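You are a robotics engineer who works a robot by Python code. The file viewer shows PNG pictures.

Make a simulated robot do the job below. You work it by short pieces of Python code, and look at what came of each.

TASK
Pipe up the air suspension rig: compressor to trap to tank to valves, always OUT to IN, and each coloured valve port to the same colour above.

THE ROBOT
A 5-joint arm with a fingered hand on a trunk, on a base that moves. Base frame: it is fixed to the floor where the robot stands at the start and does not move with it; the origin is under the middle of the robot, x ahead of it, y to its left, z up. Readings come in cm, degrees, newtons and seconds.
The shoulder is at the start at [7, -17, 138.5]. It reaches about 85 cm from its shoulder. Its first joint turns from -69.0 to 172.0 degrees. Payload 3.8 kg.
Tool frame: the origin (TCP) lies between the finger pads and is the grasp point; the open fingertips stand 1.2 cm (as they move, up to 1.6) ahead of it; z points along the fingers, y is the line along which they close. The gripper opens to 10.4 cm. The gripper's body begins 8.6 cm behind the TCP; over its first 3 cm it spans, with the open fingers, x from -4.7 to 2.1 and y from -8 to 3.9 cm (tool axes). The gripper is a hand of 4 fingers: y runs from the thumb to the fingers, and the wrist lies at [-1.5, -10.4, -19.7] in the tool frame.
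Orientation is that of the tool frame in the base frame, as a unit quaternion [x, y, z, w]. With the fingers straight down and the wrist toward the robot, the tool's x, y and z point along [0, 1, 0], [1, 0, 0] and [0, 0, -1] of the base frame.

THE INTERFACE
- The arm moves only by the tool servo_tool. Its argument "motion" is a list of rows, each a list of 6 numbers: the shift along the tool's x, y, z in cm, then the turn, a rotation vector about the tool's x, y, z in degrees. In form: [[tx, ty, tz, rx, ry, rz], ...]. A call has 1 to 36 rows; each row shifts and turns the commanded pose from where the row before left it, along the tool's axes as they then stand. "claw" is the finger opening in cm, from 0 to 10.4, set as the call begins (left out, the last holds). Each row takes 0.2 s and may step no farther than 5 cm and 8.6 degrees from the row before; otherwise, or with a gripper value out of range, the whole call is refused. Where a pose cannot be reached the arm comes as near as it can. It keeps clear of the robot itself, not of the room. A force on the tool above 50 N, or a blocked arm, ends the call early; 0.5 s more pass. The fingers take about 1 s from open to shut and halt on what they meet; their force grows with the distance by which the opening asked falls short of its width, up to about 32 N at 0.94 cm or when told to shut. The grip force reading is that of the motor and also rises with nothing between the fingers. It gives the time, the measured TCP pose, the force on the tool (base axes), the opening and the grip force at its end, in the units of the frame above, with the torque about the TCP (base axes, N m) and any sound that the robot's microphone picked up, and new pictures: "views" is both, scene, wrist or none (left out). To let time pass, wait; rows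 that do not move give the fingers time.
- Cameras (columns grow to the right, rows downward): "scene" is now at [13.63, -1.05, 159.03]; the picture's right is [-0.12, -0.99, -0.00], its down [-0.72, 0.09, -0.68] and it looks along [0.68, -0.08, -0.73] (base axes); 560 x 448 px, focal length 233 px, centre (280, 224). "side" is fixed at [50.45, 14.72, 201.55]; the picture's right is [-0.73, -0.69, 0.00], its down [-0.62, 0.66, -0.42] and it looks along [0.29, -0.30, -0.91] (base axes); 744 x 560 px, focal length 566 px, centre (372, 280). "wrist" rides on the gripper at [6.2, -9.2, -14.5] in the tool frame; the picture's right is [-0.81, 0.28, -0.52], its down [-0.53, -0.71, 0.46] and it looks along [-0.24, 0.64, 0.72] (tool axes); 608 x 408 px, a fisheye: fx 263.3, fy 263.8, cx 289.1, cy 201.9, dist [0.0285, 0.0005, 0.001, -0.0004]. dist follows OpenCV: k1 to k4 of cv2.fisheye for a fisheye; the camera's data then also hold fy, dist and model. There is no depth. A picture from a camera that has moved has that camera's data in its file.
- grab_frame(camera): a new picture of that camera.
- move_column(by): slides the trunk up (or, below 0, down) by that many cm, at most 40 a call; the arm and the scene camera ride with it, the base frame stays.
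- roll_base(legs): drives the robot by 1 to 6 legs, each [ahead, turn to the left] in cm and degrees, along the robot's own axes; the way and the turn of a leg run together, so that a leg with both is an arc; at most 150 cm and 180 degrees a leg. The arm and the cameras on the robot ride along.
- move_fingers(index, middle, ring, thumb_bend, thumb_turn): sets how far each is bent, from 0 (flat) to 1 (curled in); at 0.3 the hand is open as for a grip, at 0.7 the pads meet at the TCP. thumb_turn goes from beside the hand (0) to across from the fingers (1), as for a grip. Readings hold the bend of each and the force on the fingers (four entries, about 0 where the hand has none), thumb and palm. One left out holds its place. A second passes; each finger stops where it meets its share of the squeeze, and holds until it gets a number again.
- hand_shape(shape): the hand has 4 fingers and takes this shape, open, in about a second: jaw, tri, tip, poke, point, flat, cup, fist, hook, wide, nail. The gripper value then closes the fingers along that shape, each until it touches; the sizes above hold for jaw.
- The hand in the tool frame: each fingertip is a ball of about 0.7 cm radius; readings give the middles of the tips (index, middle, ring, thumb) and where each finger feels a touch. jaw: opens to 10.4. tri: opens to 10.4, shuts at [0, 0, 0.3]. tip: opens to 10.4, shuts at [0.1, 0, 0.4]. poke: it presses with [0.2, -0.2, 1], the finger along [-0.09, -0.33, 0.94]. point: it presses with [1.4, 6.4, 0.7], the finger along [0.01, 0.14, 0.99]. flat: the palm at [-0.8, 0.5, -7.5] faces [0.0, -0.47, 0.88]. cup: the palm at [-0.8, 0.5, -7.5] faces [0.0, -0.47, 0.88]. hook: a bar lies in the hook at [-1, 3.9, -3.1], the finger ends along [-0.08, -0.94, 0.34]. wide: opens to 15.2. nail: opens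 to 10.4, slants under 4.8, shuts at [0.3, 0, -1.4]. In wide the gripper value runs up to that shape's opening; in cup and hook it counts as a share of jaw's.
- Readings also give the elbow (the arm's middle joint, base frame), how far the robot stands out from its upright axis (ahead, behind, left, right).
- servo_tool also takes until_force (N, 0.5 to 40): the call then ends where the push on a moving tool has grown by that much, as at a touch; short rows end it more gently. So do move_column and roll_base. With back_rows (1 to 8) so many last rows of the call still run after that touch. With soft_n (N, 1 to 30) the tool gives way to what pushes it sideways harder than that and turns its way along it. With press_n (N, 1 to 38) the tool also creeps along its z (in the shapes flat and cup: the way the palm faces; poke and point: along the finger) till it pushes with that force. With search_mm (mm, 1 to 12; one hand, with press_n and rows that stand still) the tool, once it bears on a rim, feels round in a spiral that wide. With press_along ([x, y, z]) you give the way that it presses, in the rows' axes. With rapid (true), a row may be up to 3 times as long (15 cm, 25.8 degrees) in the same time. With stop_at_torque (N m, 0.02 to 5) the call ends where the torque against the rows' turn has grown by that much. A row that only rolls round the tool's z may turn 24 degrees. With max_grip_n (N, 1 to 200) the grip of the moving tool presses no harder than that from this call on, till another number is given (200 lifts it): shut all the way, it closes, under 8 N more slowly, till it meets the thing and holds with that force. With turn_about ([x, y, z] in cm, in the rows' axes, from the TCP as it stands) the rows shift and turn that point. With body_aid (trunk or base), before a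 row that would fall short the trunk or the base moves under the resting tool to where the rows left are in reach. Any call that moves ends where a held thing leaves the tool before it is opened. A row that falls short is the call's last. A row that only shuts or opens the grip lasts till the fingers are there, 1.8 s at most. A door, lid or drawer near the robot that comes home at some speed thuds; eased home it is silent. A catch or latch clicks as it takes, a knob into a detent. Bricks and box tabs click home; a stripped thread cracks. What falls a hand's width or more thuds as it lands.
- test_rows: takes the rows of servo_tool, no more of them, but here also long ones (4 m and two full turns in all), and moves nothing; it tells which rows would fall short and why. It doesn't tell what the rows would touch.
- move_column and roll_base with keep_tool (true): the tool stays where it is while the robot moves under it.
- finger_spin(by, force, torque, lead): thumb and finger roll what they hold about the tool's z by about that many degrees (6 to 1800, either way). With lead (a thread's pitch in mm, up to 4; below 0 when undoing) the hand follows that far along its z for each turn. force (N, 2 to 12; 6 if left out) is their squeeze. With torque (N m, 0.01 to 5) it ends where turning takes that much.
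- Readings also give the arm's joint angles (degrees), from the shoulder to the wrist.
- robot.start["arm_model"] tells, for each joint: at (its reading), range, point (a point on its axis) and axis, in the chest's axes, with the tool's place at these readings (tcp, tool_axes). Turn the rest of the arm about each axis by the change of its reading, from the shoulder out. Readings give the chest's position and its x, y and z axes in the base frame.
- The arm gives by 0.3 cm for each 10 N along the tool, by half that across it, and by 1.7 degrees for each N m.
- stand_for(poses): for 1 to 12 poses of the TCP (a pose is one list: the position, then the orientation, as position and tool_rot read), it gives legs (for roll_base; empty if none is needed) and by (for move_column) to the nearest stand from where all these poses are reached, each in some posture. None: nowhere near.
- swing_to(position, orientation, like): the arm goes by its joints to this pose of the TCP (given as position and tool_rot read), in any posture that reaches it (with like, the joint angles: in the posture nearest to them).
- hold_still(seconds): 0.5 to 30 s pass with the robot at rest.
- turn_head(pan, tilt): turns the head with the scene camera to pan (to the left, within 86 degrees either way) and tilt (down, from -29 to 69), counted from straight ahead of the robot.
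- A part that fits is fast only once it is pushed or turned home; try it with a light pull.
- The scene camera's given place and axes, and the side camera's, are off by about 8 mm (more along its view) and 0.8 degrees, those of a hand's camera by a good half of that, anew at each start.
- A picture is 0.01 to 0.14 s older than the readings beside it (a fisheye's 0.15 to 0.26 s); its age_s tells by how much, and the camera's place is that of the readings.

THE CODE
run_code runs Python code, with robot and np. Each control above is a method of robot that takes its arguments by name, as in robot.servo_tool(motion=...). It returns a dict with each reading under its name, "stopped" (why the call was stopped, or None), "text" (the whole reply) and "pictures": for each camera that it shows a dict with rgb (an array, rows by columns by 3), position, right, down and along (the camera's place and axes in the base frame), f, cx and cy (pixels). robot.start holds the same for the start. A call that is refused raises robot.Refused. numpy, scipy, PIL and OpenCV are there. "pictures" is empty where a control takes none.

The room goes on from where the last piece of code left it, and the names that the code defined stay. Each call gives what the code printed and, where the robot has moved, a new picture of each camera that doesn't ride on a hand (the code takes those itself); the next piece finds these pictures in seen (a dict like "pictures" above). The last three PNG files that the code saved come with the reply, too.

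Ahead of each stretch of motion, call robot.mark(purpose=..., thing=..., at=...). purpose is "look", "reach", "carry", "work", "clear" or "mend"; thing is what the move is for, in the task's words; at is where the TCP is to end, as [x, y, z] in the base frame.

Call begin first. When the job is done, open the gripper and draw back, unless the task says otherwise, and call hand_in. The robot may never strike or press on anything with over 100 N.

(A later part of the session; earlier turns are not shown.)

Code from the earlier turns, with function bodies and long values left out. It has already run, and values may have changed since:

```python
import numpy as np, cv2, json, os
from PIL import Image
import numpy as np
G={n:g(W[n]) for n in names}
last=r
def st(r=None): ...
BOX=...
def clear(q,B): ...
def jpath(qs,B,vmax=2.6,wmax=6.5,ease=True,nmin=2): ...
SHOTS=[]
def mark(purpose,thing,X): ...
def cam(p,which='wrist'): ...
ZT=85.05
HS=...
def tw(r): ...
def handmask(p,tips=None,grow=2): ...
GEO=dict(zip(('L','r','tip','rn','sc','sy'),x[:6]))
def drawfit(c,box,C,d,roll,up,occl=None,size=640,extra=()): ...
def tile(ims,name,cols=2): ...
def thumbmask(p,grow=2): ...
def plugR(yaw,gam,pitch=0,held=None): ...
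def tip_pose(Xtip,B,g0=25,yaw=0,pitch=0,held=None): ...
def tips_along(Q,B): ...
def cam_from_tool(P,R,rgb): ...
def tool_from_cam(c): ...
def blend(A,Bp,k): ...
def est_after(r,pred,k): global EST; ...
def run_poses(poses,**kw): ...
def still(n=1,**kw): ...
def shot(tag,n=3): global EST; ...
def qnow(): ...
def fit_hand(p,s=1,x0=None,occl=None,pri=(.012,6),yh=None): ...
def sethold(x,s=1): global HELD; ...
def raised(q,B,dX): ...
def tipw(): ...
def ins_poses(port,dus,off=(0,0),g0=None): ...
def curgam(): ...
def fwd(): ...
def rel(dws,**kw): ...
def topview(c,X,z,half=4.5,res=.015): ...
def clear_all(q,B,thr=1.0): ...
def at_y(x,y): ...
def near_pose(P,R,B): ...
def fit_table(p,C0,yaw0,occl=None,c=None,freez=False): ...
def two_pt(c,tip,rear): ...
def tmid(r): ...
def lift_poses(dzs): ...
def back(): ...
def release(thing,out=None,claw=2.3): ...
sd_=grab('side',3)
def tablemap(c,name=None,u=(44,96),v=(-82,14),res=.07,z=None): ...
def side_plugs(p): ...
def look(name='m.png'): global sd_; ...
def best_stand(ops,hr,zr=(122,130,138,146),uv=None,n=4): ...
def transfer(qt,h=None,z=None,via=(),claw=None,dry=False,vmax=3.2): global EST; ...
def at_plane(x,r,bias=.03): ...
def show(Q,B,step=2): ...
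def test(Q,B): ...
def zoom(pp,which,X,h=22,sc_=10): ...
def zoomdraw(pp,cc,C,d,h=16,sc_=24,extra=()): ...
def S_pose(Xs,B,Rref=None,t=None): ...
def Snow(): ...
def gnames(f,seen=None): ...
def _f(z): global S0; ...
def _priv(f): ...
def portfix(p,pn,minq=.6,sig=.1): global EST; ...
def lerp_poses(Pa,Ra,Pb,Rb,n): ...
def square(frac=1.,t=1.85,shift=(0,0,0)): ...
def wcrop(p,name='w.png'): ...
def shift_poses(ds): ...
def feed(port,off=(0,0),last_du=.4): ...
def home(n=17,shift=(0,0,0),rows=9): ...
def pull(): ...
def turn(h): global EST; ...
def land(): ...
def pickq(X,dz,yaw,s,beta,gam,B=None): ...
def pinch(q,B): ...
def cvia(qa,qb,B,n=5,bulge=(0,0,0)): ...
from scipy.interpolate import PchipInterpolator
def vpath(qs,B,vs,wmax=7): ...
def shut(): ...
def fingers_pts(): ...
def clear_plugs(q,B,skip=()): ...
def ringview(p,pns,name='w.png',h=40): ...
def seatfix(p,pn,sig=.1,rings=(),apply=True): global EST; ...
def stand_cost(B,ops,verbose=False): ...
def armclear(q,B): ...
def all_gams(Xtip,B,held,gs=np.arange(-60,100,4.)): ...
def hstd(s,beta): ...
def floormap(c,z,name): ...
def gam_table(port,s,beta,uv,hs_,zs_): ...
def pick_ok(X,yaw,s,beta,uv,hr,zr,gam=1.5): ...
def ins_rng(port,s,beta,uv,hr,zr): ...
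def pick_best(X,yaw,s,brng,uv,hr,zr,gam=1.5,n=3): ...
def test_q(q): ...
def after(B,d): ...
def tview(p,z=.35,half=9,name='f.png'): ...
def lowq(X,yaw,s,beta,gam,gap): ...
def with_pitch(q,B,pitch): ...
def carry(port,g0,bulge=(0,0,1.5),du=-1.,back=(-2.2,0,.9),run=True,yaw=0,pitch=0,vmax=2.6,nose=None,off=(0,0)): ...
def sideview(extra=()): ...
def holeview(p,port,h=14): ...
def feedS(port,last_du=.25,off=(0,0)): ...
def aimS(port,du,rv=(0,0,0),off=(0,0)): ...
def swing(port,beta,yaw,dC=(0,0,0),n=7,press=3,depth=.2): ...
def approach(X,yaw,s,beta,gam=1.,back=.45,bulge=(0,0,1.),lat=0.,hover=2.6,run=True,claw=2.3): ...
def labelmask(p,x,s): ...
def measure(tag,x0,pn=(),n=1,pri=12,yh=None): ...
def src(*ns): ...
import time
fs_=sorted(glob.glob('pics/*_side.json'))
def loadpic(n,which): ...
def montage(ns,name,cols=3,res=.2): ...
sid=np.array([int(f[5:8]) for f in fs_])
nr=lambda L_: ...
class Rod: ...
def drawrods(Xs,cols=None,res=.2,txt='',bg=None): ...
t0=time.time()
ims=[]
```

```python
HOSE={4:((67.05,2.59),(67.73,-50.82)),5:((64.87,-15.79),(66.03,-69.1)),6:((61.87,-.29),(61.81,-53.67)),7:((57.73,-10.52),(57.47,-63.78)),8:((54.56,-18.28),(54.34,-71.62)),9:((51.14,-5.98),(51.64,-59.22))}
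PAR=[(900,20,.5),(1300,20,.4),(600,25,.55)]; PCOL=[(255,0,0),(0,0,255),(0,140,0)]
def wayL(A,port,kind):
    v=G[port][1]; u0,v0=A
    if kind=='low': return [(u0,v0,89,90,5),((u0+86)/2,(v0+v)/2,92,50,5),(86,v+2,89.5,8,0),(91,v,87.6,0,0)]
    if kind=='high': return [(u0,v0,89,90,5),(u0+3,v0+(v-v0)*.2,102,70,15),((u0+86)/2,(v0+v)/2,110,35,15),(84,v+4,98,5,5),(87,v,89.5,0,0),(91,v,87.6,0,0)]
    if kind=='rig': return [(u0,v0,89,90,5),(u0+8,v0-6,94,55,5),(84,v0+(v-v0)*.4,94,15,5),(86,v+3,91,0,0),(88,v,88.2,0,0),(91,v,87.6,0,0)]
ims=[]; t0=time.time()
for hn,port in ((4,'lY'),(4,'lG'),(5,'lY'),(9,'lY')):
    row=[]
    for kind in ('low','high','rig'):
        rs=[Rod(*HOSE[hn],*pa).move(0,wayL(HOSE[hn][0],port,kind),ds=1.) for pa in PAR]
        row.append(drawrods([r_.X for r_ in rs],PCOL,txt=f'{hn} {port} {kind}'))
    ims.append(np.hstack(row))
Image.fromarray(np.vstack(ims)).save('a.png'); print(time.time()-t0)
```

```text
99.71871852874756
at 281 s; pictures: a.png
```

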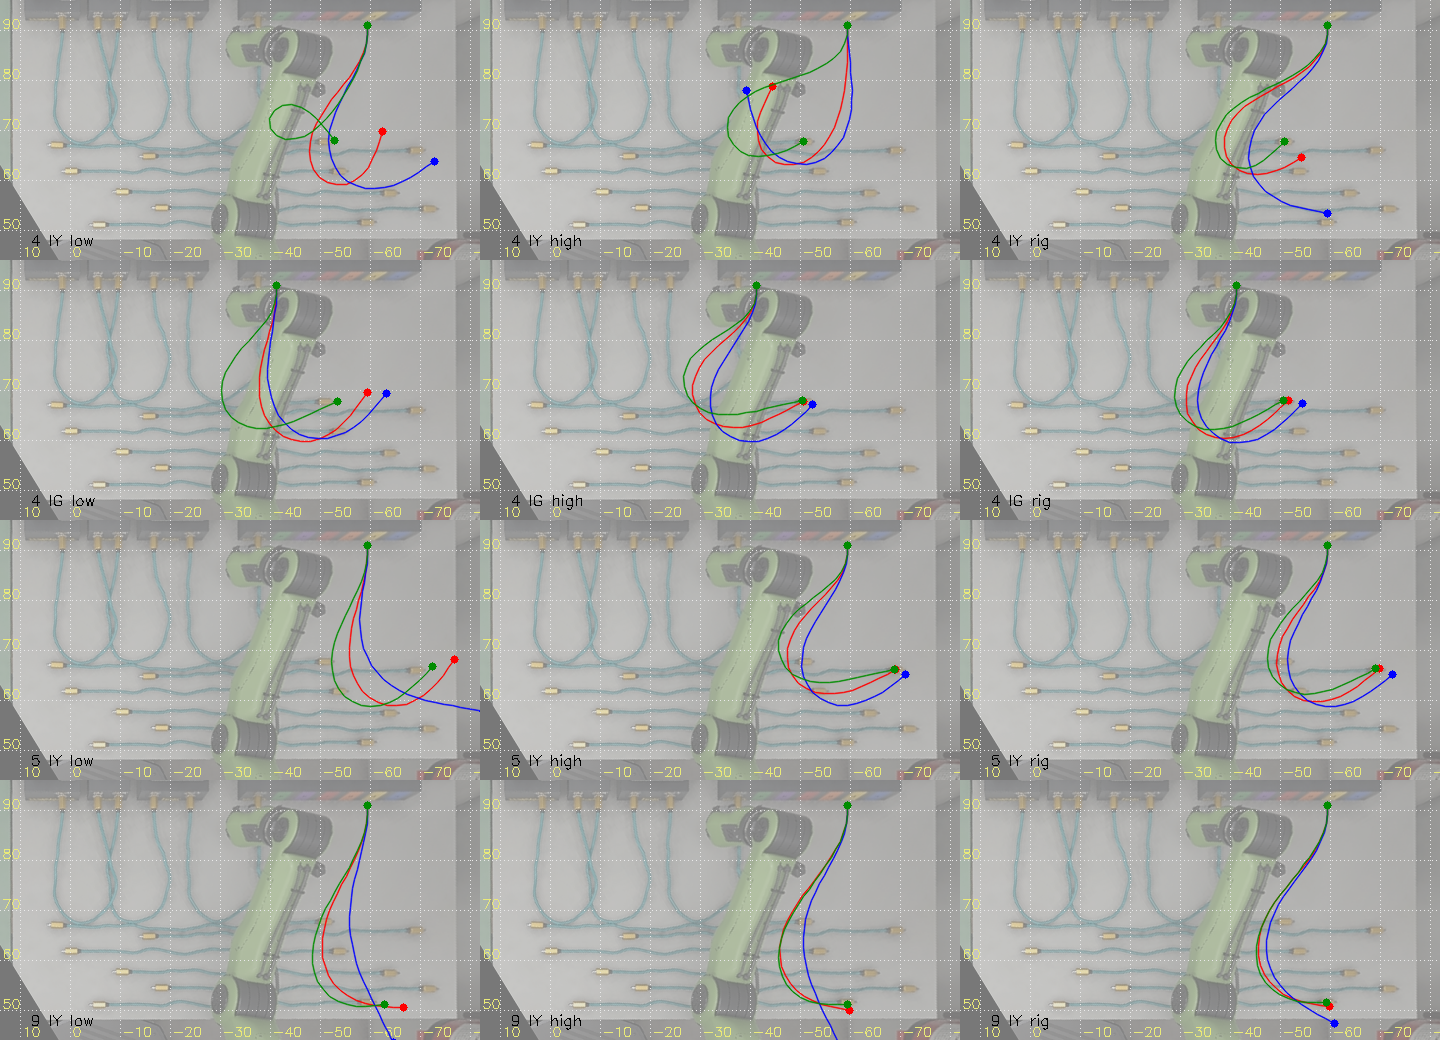

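```python
def wayR(A,port,kind):
    v=G[port][1]; u0,v0=A
    if kind=='dir': return [(u0,v0,89,-90,5),((u0+86)/2,(v0+v)/2-2,97,-50,10),(86,v-1,100.5,-8,5),(91,v,100,0,0)]
    if kind=='out': return [(u0,v0,89,-90,5),(u0+6,min(v0,v)-6,95,-75,10),(82,v-7,100,-35,8),(87,v-1,100.3,-5,3),(91,v,100,0,0)]
ims=[]; t0=time.time(); RC={}
for hn,port in ((4,'uY'),(4,'uP'),(4,'uG'),(5,'uB'),(6,'uP'),(7,'uG'),(8,'uO'),(9,'uR'),(9,'uY')):
    rs=[Rod(*HOSE[hn],*pa).move(1,wayR(HOSE[hn][1],port,'dir'),ds=1.) for pa in PAR]; RC[hn,port]=rs
    print(hn,port,[r_.end(0) for r_ in rs]); ims.append(drawrods([r_.X for r_ in rs],PCOL,txt=f'{hn} {port}'))
Image.fromarray(np.vstack([np.hstack(ims[i:i+3]) for i in (0,3,6)])).save('a.png'); print(time.time()-t0)
print(RC[4,'uY'][0].X[::-1][:16].round(1))
for X_,ya in (((68,-38),100),((68,-28),100),((66,-15),95),((62,-25),105),((58,-15),105),((58,-35),115)):
    print(X_,ya,pick_best(X_,ya,1,(15,30),(24,-12),range(-20,45,5),(126,134,142,148)))
```

```text
4 uY [(array([ 69.6, -30.1,  85.4]), 102), (array([ 69.1, -30.9,  85.4]), 102), (array([ 70. , -29.4,  85.4]), 103)]
4 uP [(array([ 68.4, -15.9,  85.4]), 104), (array([ 68.1, -16.6,  85.4]), 103), (array([ 68.6, -15.3,  85.4]), 105)]
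4 uG [(array([67. , -2. , 85.4]), 104), (array([66.9, -2.5, 85.4]), 104), (array([67.1, -1.5, 85.4]), 105)]
5 uB [(array([ 65.4, -24.7,  85.4]), 108), (array([ 65.2, -25.2,  85.4]), 108), (array([ 65.5, -24.1,  85.4]), 110)]
6 uP [(array([ 63.8, -18.1,  85.4]), 112), (array([ 63.5, -18.8,  85.4]), 111), (array([ 64.1, -17.6,  85.4]), 113)]
7 uG [(array([ 57.5, -10.7,  85.4]), 106), (array([ 57.1, -10.1,  85.4]), 113), (array([ 57.7, -10.8,  85.4]), 103)]
8 uO [(array([ 54.3, -19.2,  85.4]), 120), (array([ 54.1, -19. ,  85.4]), 125), (array([ 54.5, -19. ,  85.4]), 119)]
9 uR [(array([51.2, -7.4, 85.4]), 131), (array([51.1, -7.3, 85.4]), 134), (array([51.4, -7.2, 85.4]), 129)]
9 uY [(array([ 58.3, -36.5,  85.4]), 122), (array([ 58. , -37.1,  85.4]), 122), (array([ 58.7, -35.8,  85.4]), 123)]
39.30352330207825
[[ 91.  -71.3 100. ]
 [ 89.1 -71.3 100. ]
 [ 87.3 -70.9  99.4]
 [ 85.8 -70.2  98.4]
 [ 84.6 -69.4  97.3]
 [ 83.5 -68.4  96. ]
 [ 82.6 -67.2  94.8]
 [ 81.8 -66.1  93.5]
 [ 81.1 -64.8  92.3]
 [ 80.4 -63.4  91.1]
 [ 79.7 -62.   90. ]
 [ 79.  -60.5  89.1]
 [ 78.4 -58.9  88.2]
 [ 77.7 -57.3  87.4]
 [ 77.1 -55.6  86.8]
 [ 76.4 -53.9  86.3]]
(68, -38) 100 (2, [(0, 25, 134, 24), (0, 35, 142, 15), (1.9, 40, 142, 30)])
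(68, -28) 100 (1, [(0, 40, 142, 18), (3.5, 30, 134, 30), (3.7, 40, 148, 15)])
(66, -15) 95 (3, [(0, 40, 142, 15), (0, 40, 148, 15), (0.3, 40, 134, 30)])
(62, -25) 105 (1, [(0, 40, 142, 21), (2.3, 40, 148, 15), (3.3, 30, 134, 24)])
(58, -15) 105 (3, [(0, 40, 134, 21), (0, 40, 142, 15), (0.5, 40, 148, 15)])
(58, -35) 115 (2, [(0, 35, 142, 15), (0, 40, 142, 27), (2.1, 20, 134, 15)])
at 281 s; pictures: a.png
```

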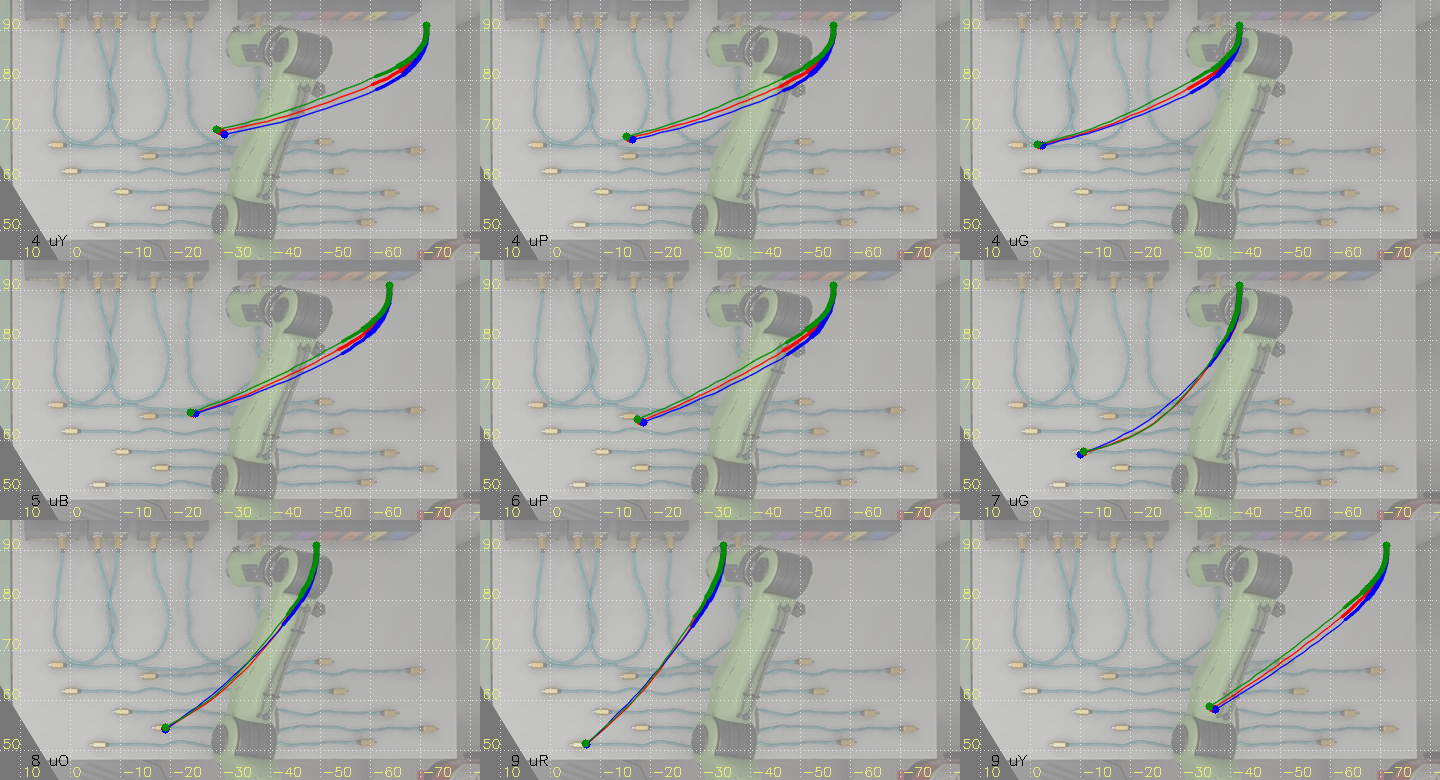

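```python
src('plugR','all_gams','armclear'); print(BOX)
TI,TT=np.array([.35,.95,-1.4,.65]),np.array([.5,-1.15,-1.5,.65])
def handpts(op=0.):
    ti=TI+[0,op,0,0]; tt=TT-[0,op,0,0]; Hs=HS.copy(); Hs[2,1]+=op*.8; Hs[1,1]+=op*.4; Hs[9,1]-=op*.7
    ch=[(ti,Hs[2]),(Hs[2],Hs[1]),(Hs[1],Hs[0]),(tt,Hs[9]),(Hs[9],Hs[10]),(Hs[10],Hs[11]),(Hs[4],Hs[5]),(Hs[7],Hs[8]),(Hs[6],Hs[7]),(Hs[3],Hs[4])]
    return np.vstack([Hs]+[a+(c-a)*t for a,c in ch for t in (0,.25,.5,.75)])
def pclear(P,R,n_,parts=((-2.4,0,.72),(-3.0,-2.4,.48)),op=0.):
    S=handpts(op); X=P+S[:,:3]@R.T; best=99
    for u0,u1,rr in parts:
        Y=np.tile(G[n_],(len(X),1)); Y[:,0]=np.clip(X[:,0],G[n_][0]+u0,G[n_][0]+u1); best=min(best,(np.linalg.norm(X-Y,axis=1)-S[:,3]-rr).min())
    return best
def homepose(port,s,beta,gm):
    h=hstd(s,beta); R=plugR(0,gm,0,h); return G[port]+[.97,0,0]-R@(h['C']+h['d']*GEO['tip']),R
UP=['uR','uG','uO','uP','uB','uY']; LO=['vIN','lG','lP','lR','lO','lY','lB']
for beta in (15,27):
    print('beta',beta)
    for gm in (-5,0,5,10,15,20,25,30,35):
        P,R=homepose('lR',1,beta,gm); X=P+HS[:,:3]@R.T; cam_=X[17]-G['lR']
        print(' gam',gm,'left',round(pclear(P,R,'lP'),2),'right',round(pclear(P,R,'lO'),2),'open',round(pclear(P,R,'lP',op=.45),2),round(pclear(P,R,'lO',op=.45),2),'cam',cam_.round(1),'table',round((X[:,2]-HS[:,3]).min()-ZT,2))
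for gm in (40,50,60,70,80,90):
    print('up gam',gm,[ (be,round(pclear(*homepose('uP',-1,be,gm),'uO'),2),round(pclear(*homepose('uP',-1,be,gm),'uB'),2),round(pclear(*homepose('uP',-1,be,gm),'uO',((-12,-3,.3),)),1)) for be in (36,44)])
```

```text
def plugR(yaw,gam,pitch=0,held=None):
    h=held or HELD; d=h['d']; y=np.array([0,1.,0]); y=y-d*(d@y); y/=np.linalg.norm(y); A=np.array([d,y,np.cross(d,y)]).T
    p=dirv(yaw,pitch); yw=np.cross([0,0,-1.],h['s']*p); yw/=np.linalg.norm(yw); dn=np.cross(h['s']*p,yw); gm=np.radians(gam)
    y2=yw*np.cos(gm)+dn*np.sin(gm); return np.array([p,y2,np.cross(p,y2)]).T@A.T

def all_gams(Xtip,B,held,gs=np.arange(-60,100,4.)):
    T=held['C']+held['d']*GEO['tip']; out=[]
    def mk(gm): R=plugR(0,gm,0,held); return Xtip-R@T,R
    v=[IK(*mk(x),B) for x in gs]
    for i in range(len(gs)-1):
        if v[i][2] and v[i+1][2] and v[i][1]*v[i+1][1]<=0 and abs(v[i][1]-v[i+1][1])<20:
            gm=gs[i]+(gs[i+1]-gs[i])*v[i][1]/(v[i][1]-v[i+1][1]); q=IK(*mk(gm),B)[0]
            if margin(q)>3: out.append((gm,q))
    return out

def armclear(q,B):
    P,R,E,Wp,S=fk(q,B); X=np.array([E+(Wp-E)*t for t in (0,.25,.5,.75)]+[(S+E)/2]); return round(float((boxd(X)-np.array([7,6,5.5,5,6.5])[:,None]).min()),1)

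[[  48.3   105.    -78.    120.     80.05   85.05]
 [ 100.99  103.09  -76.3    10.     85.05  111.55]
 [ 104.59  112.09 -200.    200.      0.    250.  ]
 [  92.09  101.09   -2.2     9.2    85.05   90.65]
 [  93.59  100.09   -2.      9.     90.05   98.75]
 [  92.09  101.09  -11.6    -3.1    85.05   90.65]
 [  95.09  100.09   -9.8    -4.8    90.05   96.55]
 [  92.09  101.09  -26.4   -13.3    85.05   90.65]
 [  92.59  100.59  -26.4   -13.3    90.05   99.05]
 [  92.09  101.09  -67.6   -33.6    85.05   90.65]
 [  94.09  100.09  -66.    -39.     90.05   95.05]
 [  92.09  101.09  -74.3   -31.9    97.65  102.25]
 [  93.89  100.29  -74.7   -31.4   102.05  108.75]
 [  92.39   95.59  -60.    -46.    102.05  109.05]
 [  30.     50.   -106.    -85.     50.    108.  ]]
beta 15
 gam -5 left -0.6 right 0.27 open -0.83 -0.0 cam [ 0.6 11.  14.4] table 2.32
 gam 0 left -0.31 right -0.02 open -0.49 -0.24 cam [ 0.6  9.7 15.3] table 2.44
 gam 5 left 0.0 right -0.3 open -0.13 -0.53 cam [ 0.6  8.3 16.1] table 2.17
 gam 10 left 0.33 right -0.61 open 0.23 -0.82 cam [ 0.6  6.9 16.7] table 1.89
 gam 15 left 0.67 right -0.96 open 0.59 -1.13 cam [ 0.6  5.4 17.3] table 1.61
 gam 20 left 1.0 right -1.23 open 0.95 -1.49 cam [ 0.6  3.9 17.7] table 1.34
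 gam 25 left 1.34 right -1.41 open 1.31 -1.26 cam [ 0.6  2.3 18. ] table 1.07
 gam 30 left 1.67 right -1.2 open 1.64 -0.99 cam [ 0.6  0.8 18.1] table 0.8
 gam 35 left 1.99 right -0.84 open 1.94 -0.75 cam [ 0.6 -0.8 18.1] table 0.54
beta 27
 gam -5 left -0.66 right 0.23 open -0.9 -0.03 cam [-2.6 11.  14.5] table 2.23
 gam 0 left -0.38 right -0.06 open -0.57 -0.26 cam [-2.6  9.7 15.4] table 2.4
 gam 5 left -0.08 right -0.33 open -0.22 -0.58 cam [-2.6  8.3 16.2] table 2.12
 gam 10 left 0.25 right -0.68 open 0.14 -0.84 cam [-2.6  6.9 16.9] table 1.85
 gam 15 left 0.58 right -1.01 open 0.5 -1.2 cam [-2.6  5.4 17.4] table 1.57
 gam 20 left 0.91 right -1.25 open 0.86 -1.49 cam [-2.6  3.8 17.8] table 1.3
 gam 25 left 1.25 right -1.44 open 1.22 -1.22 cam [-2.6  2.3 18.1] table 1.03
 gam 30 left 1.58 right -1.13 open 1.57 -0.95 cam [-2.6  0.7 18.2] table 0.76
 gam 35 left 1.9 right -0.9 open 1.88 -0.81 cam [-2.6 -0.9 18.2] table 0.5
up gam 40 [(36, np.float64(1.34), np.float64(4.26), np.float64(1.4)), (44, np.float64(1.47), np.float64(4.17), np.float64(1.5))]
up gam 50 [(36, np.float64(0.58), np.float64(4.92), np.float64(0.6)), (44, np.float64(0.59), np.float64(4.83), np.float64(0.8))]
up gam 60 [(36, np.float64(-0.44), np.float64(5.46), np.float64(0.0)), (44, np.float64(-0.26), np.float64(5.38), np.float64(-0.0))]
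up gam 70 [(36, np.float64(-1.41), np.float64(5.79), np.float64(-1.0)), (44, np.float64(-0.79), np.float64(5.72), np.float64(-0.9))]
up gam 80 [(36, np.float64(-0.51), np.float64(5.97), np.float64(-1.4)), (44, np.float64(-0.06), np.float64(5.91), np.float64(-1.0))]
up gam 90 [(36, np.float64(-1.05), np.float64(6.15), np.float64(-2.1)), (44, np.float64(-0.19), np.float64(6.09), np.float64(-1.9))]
at 281 s; pictures: none, as the robot has not moved
```

```python
def wayL(A,port,kind):
    v=G[port][1]; u0,v0=A
    if kind=='low': return [(u0,v0,89,90,5),((u0+86)/2,(v0+v)/2,92,50,5),(86,v+2,89.5,8,0),(91,v,87.6,0,0)]
    if kind=='mid': return [(u0,v0,89,90,5),(u0+4,v0+(v-v0)*.2,96,75,10),((u0+88)/2,(v0+v)/2,101,45,10),(85,v+4,94,8,5),(88,v,88.6,0,0),(91,v,87.6,0,0)]
    if kind=='high': return [(u0,v0,89,90,5),(u0+3,v0+(v-v0)*.2,102,70,15),((u0+86)/2,(v0+v)/2,110,35,15),(84,v+4,98,5,5),(87,v,89.5,0,0),(91,v,87.6,0,0)]
ims=[]; t0=time.time(); RB={}
for hn,port in ((7,'lG'),(9,'lG'),(8,'lP'),(6,'lP'),(9,'lR'),(5,'lR'),(6,'lO'),(4,'lO'),(8,'lY'),(7,'lB'),(5,'lP'),(6,'lG')):
    rs=[Rod(*HOSE[hn],*pa).move(0,wayL(HOSE[hn][0],port,'mid'),ds=1.) for pa in PAR]; RB[hn,port]=rs
    print(hn,port,[(r_.end(1)[0][:2].tolist(),r_.end(1)[1]) for r_ in rs]); ims.append(drawrods([r_.X for r_ in rs],PCOL,txt=f'{hn} {port}'))
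Image.fromarray(np.vstack([np.hstack(ims[i:i+3]) for i in (0,3,6,9)])).save('a.png'); print(time.time()-t0)
print(last['stands out'],last['trunk travel left (down, up)'])
```

```text
7 lG [([57.6, -65.5], -78), ([57.4, -67.3], -81), ([57.6, -64.0], -80)]
9 lG [([51.2, -61.7], -93), ([50.8, -63.8], -101), ([51.6, -59.6], -85)]
8 lP [([54.2, -72.6], -90), ([53.8, -74.0], -97), ([54.4, -71.6], -85)]
6 lP [([61.9, -57.9], -58), ([61.3, -62.8], -62), ([62.0, -54.4], -65)]
9 lR [([50.9, -63.5], -89), ([49.9, -66.7], -100), ([51.5, -60.1], -80)]
5 lR [([66.2, -71.5], -63), ([66.9, -75.0], -54), ([66.2, -69.5], -78)]
6 lO [([61.5, -59.4], -54), ([58.4, -67.0], -72), ([61.9, -54.7], -59)]
4 lO [([67.7, -56.2], -61), ([65.9, -66.7], -49), ([68.1, -51.4], -127)]
8 lY [([54.1, -75.3], -78), ([53.9, -77.9], -89), ([54.4, -72.3], -74)]
7 lB [([56.7, -69.9], -69), ([53.5, -75.5], -87), ([57.5, -65.1], -63)]
5 lP [([66.2, -70.8], -70), ([66.7, -73.4], -61), ([66.2, -69.3], -83)]
6 lG [([61.9, -57.2], -62), ([62.0, -60.9], -61), ([62.0, -54.2], -71)]
78.25817346572876
[69.3, 27.2, 30.9, 30.9] [-68.5, 25.5]
at 281 s; pictures: a.png
```

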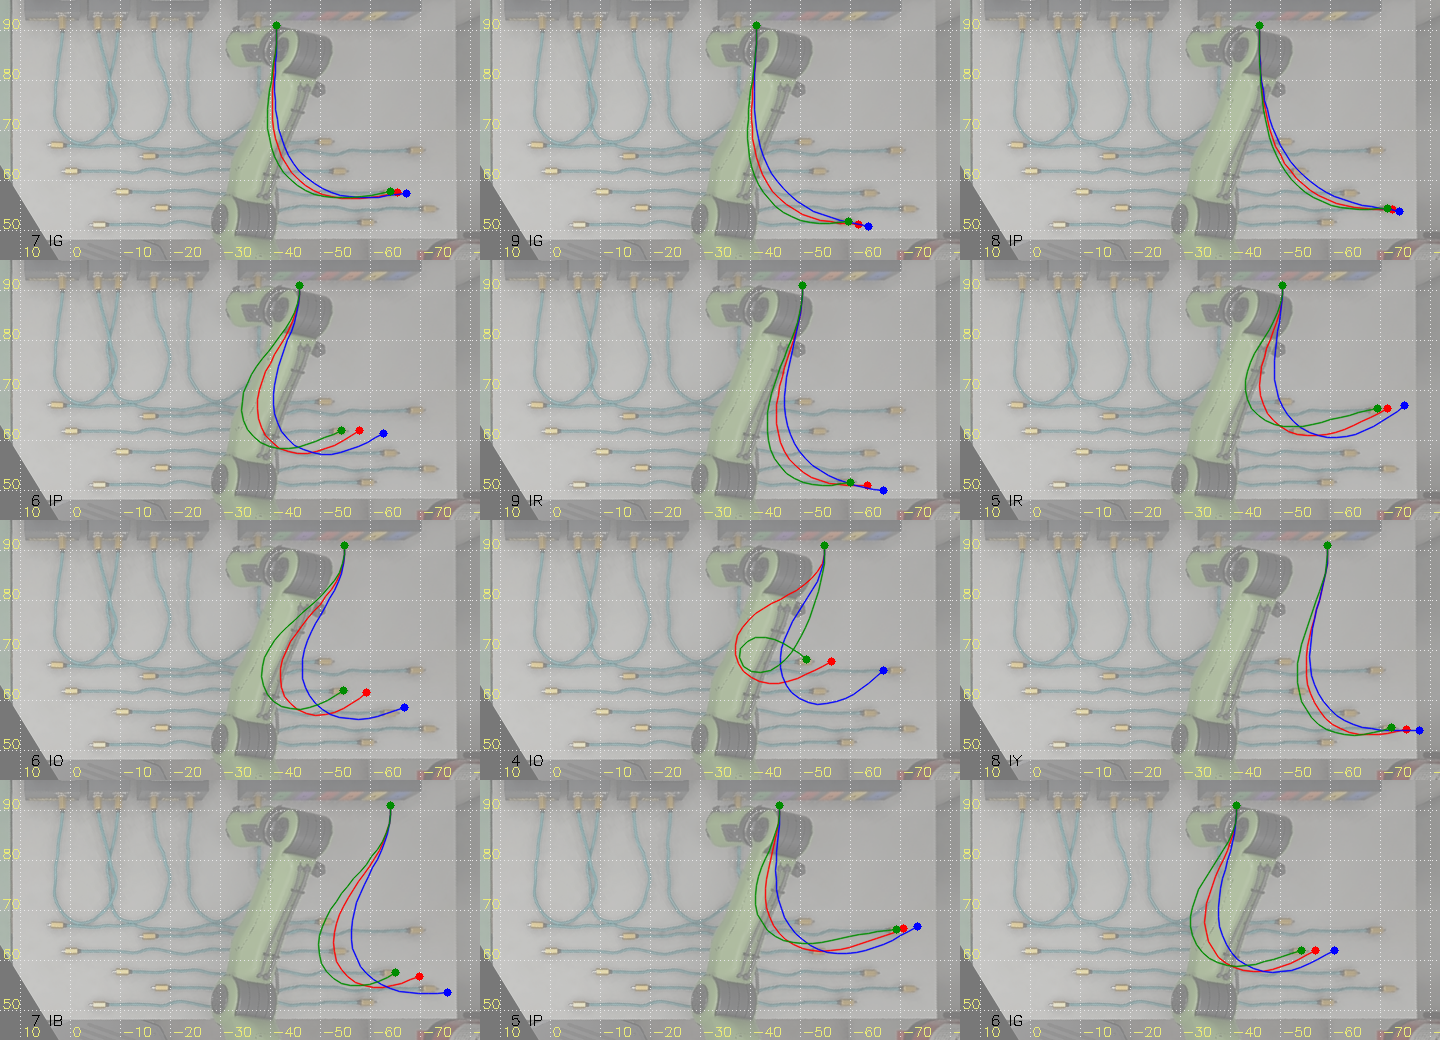

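```python
t0=time.time()
for port in ('uG','uO','uP','uB'):
    for uv in ((24,-12),(24,-26)):
        gam_table(port,-1,42,uv,(-30,-20,-10,0,10,20),(122,134,146))
for port in ('lG','lP','lO','lY','lB'):
    gam_table(port,1,27,(24,-12),(-40,-30,-20,-10,0,10,20,30),(122,130))
print(time.time()-t0)
```

```text
uG -1 (24, -12) z 122  -30:- -20:44 -10:49 0:57 10:66 20:78
   uG -1 (24, -12) z 134  -30:- -20:44 -10:50 0:56 10:64 20:73
   uG -1 (24, -12) z 146  -30:- -20:46 -10:50 0:55 10:60 20:67
   uG -1 (24, -26) z 122  -30:- -20:- -10:- 0:40 10:48 20:57
   uG -1 (24, -26) z 134  -30:- -20:- -10:- 0:40 10:47 20:55
   uG -1 (24, -26) z 146  -30:- -20:- -10:37 0:41 10:46 20:52
   uO -1 (24, -12) z 122  -30:- -20:51 -10:57 0:65 10:76 20:88
   uO -1 (24, -12) z 134  -30:- -20:51 -10:57 0:64 10:72 20:81
   uO -1 (24, -12) z 146  -30:- -20:- -10:56 0:62 10:67 20:73
   uO -1 (24, -26) z 122  -30:- -20:- -10:42 0:49 10:57 20:68
   uO -1 (24, -26) z 134  -30:- -20:- -10:43 0:49 10:56 20:65
   uO -1 (24, -26) z 146  -30:- -20:- -10:44 0:48 10:54 20:60
   uP -1 (24, -12) z 122  -30:54 -20:58 -10:65 0:74 10:85 20:98
   uP -1 (24, -12) z 134  -30:- -20:58 -10:64 0:71 10:79 20:88
   uP -1 (24, -12) z 146  -30:- -20:- -10:63 0:68 10:73 20:79
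   uP -1 (24, -26) z 122  -30:- -20:45 -10:50 0:58 10:67 20:79
   uP -1 (24, -26) z 134  -30:- -20:45 -10:50 0:57 10:65 20:74
   uP -1 (24, -26) z 146  -30:- -20:46 -10:50 0:55 10:61 20:67
   uB -1 (24, -12) z 122  -30:- -20:65 -10:72 0:81 10:92 20:105
   uB -1 (24, -12) z 134  -30:- -20:64 -10:71 0:78 10:86 20:93
   uB -1 (24, -12) z 146  -30:- -20:- -10:- 0:73 10:78 20:83
   uB -1 (24, -26) z 122  -30:- -20:52 -10:58 0:66 10:77 20:89
   uB -1 (24, -26) z 134  -30:- -20:52 -10:58 0:65 10:73 20:82
   uB -1 (24, -26) z 146  -30:- -20:- -10:57 0:62 10:68 20:74
   lG 1 (24, -12) z 122  -40:- -30:- -20:39 -10:33 0:26 10:17 20:6 30:-6
   lG 1 (24, -12) z 130  -40:- -30:- -20:39 -10:34 0:27 10:19 20:10 30:-0
   lP 1 (24, -12) z 122  -40:- -30:- -20:36 -10:30 0:22 10:12 20:1 30:-12
   lP 1 (24, -12) z 130  -40:- -30:- -20:35 -10:30 0:23 10:15 20:6 30:-5
   lO 1 (24, -12) z 122  -40:- -30:- -20:29 -10:23 0:14 10:4 20:-7 30:-21
   lO 1 (24, -12) z 130  -40:- -30:- -20:- -10:24 0:16 10:8 20:-1 30:-12
   lY 1 (24, -12) z 122  -40:- -30:- -20:- -10:20 0:11 10:1 20:-11 30:-24
   lY 1 (24, -12) z 130  -40:- -30:- -20:- -10:- 0:13 10:5 20:-4 30:-14
   lB 1 (24, -12) z 122  -40:- -30:- -20:- -10:18 0:8 10:-2 20:-13 30:-26
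   lB 1 (24, -12) z 130  -40:- -30:- -20:- -10:- 0:12 10:3 20:-6 30:-16
6.329209089279175
at 281 s; pictures: none, as the robot has not moved
```

```python
for i in (27,28,29,33,58,59,60,61,62,64,65,66,70,71):
    p=SHOTS[i]; P,R=p['tool']; s_=''
    if 'down' not in p['tag']:
        try: x_,_=fit_hand(p,1,np.array([.5,-.1,-1.,20,0,15]),occl=thumbmask(p),pri=(.012,40),yh=-.08)
        except Exception as e: print(e)
    print('     ',p['tag'],'lean',round(np.degrees(np.arcsin(-R[2,0]*-1)),1),'gam',round(np.degrees(np.arcsin(-R[2,1])),1))
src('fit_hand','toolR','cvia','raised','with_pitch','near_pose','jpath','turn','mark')
```

```text
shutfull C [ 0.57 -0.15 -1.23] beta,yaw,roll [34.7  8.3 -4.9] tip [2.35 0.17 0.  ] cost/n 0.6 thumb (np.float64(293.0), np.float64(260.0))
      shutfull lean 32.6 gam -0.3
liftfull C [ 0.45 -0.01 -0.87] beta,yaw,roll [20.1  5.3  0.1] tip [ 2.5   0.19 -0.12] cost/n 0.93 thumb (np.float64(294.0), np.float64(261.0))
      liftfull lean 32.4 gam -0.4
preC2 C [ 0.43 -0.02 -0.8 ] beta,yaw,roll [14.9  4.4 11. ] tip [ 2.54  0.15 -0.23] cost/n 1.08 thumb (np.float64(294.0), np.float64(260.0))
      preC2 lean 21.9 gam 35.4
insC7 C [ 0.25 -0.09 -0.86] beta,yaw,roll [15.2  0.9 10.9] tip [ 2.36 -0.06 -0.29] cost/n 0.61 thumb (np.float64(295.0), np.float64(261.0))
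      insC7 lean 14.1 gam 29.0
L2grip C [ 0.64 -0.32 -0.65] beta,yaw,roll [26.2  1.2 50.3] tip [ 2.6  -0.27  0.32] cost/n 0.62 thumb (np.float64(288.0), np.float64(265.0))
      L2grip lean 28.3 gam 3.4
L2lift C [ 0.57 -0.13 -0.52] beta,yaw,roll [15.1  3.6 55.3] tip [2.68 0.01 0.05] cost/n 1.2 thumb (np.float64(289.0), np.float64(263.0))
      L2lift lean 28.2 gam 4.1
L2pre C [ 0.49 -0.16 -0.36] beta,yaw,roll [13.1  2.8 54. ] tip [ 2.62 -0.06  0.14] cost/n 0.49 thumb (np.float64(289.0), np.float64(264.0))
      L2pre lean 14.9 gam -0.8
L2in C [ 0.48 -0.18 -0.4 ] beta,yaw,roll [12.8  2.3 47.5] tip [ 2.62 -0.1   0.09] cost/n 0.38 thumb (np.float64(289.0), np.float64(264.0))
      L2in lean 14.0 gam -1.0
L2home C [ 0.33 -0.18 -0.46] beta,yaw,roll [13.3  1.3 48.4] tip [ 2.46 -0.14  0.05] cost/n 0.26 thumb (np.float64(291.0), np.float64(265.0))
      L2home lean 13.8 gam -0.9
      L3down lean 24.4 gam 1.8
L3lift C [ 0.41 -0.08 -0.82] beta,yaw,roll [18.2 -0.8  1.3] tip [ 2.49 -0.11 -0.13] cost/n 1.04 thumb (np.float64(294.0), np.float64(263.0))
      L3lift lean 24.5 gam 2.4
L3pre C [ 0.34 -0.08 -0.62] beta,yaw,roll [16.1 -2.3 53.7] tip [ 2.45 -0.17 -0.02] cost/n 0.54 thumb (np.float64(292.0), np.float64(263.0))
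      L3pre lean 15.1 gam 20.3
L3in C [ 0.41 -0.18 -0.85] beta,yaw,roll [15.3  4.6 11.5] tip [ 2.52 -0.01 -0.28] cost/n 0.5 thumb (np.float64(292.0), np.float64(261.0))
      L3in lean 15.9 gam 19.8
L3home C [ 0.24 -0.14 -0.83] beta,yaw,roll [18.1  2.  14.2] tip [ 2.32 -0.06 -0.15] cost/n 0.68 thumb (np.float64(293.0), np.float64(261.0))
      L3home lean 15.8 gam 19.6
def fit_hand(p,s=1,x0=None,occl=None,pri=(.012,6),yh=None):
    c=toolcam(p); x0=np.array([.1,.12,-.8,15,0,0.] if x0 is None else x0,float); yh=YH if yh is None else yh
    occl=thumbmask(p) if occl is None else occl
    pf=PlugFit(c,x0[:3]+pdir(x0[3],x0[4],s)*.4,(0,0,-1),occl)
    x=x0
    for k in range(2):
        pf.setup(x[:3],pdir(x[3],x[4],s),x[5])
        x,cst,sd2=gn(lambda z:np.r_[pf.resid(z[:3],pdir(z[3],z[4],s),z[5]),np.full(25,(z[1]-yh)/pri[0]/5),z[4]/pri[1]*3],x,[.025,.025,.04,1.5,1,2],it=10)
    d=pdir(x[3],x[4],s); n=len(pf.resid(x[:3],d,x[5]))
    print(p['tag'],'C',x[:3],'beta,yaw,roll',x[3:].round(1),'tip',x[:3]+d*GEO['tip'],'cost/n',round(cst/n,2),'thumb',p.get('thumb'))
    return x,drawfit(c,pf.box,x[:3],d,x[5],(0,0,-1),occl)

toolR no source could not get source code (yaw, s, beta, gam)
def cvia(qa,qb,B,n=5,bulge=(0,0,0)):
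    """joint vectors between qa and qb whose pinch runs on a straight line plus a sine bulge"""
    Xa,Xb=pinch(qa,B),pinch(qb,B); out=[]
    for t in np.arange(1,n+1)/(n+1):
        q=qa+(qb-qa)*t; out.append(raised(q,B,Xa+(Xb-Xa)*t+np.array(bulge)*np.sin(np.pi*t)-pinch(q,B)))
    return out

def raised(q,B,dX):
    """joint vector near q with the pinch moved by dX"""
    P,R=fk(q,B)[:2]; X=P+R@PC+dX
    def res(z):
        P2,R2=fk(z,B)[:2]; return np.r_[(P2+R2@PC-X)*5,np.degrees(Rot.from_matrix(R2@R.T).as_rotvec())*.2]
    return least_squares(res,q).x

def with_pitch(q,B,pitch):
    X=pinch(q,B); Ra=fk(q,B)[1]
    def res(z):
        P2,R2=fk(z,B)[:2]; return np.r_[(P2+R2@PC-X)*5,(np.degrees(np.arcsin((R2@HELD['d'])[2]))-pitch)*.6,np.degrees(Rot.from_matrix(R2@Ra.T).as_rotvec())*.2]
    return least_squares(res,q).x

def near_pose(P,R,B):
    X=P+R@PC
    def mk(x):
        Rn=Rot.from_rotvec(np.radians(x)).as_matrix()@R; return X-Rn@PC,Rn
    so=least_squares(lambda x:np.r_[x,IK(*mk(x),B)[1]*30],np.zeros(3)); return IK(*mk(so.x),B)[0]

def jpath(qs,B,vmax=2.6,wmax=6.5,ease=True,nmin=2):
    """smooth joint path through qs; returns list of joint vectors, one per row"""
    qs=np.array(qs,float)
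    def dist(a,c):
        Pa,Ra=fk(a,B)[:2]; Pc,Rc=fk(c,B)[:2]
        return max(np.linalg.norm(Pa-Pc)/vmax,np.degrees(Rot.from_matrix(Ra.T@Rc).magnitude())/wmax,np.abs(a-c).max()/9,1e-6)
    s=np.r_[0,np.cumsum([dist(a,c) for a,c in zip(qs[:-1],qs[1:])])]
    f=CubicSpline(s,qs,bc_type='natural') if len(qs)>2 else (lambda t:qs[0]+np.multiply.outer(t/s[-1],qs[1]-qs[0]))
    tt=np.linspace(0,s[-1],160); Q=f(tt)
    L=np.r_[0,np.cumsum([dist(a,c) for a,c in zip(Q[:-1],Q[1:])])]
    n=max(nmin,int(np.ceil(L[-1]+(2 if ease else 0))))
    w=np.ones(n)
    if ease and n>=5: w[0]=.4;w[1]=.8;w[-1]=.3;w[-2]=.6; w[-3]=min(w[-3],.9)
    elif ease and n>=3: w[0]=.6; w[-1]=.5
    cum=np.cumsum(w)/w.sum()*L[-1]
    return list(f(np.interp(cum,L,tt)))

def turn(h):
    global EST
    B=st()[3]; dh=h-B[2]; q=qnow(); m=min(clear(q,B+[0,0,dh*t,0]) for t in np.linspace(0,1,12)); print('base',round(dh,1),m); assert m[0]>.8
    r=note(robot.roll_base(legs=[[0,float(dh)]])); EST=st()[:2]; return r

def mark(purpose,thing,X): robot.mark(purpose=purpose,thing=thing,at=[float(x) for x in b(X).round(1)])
at 281 s; pictures: none, as the robot has not moved
```

```python
L7=np.array([57.73,-10.52])
for be in (18,24):
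    print(be,best_stand([('pick',L7,89,1,be),('ins','lG',1,23,13,30)],range(5,40,3),(128,132,136,140,144)))
for Bt in ((24,-12,20,136),(24,-12,17,136),(24,-12,23,140)):
    print(Bt,stand_cost(Bt,[('pick',L7,89,1,20),('ins','lG',1,23,13,30)],True))
print(best_stand([('pick',(57.6,-65),-82,-1,44),('ins','uG',-1,42,35,60)],range(-35,10,5),(116,120,124,130)))
```

```text
18 [(0.1, 17, 144), (0.3, 20, 144), (0.4, 20, 140), (0.6, 20, 136)]
24 [(0.2, 26, 144), (0.8, 23, 144), (0.9, 23, 140), (1.1, 29, 144)]
  pick [ 57.7 -10.5] True [0. 0. 0.] [-32.  -8. 122. -49.  21.] 14.9
  ins lG 12.1 [ 15.  31.  71. -76. 114.] [] 14.2
(24, -12, 20, 136) 0.1031472989280892
  pick [ 57.7 -10.5] True [-0.6 -0.  -0.4] [-31. -12. 121. -50.  16.] 15.1
  ins lG 14.7 [ 19.  28.  70. -76. 111.] [] 14.3
(24, -12, 17, 136) 1.5755064505680874
  pick [ 57.7 -10.5] True [0.7 0.  0.4] [-32.  -4. 114. -41.  27.] 15.6
  ins lG 11.8 [ 13.  32.  64. -69. 118.] [] 14.3
(24, -12, 23, 140) 0.2471339461425501
[(0.3, -10, 130), (0.5, -15, 130), (0.5, -10, 124), (3.2, -10, 120)]
at 281 s; pictures: none, as the robot has not moved
```

```python
Bt=np.array([*st()[3][:2],19.5,140.])
qh=pickq(L7+[-.15,-.45],5.5,89,1,20,1.5,Bt)
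transfer(qh,19.5,140,dry=True)
Bc=st()[3].copy(); Bc[3]=140; Q=jpath([qnow(),qh],Bc,vmax=3.2,wmax=7); print([ (q.round(0).tolist(),clear(q,Bc)) for q in Q[::4]])
```

```text
pickq [ 57.6 -11. ] 5.5 True [-0.2 -0.  -0.1] [-32.  -9. 125. -53.  20.]
col 16.8 (4.3, 7, 11)
arm: rows 26 minclear (4.02, 2, 0) at 19 margin 5.8
 tcp [[86.9, -35.6, 108.1], [83.5, -36.2, 103.2], [79.2, -36.3, 98.5], [74.5, -36.0, 94.4], [69.6, -35.3, 91.3], [64.6, -34.5, 89.1], [59.7, -33.6, 88.1], [55.0, -32.7, 88.4], [51.4, -32.2, 89.7]] [ 50.98 -32.17  89.92]
base 39.1 (5.77, 2, 0)
[([43.0, -17.0, 72.0, -93.0, -127.0], (6.4, 7, 12)), ([32.0, -16.0, 80.0, -87.0, -105.0], (7.72, 7, 11)), ([20.0, -15.0, 89.0, -81.0, -81.0], (10.47, 2, 0)), ([7.0, -13.0, 97.0, -74.0, -57.0], (6.64, 2, 0)), ([-6.0, -12.0, 106.0, -67.0, -32.0], (4.43, 2, 0)), ([-19.0, -10.0, 116.0, -60.0, -6.0], (4.13, 2, 0)), ([-31.0, -9.0, 124.0, -54.0, 18.0], (5.57, 2, 0))]
at 281 s; pictures: none, as the robot has not moved
```

```python
mark('reach','hose plug for the green valve port',np.r_[L7,ZT])
r=transfer(qh,19.5,140,claw=2.2)
p=shot('preL7',2); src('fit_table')
Ct=fit_table(p,np.r_[L7,ZT+.66],89,occl=thumbmask(p)); print(Ct[0] if isinstance(Ct,tuple) else Ct)
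Image.fromarray(p['rgb']).resize((1216,816),Image.LANCZOS).save('w.png')
```

```text
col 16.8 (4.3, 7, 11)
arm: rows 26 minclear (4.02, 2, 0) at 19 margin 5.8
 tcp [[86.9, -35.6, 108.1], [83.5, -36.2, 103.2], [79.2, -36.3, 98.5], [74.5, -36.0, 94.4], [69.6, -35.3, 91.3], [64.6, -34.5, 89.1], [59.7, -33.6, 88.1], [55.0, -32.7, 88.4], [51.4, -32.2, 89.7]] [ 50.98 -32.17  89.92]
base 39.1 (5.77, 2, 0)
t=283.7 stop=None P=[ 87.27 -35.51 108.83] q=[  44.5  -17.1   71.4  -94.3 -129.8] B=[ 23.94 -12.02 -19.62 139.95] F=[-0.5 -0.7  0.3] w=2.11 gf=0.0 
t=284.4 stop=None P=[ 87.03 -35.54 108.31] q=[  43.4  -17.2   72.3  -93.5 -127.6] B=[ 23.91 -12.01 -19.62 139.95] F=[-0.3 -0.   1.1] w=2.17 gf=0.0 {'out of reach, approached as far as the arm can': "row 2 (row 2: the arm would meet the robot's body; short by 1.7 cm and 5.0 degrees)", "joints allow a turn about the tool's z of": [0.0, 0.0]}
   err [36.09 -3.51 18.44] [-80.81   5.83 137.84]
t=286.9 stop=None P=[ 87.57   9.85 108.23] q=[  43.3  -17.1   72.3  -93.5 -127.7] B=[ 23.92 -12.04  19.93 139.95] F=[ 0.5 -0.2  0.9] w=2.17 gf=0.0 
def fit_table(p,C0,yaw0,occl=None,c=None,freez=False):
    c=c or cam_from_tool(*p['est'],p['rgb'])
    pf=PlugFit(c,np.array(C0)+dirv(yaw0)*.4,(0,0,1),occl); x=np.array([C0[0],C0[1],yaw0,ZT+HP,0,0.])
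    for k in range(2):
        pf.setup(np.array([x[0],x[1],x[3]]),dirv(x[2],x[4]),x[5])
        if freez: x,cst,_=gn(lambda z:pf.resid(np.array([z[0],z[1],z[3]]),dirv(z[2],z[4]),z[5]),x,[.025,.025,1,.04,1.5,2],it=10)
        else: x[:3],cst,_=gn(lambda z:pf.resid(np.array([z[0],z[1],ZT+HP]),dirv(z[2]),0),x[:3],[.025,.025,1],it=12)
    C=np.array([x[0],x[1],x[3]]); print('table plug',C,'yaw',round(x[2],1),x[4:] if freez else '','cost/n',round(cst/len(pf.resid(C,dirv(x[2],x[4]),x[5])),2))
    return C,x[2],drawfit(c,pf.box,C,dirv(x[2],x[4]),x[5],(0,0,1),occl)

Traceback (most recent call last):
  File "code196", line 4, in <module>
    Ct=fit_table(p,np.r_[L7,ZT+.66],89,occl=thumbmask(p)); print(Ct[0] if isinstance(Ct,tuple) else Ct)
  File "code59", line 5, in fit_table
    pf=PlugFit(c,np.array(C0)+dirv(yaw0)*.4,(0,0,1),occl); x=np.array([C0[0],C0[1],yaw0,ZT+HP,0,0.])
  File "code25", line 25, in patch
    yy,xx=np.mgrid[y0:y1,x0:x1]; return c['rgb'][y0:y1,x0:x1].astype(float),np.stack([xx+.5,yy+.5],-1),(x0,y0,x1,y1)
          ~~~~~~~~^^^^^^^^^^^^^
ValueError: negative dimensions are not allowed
at 287 s; pictures: scene, side
```

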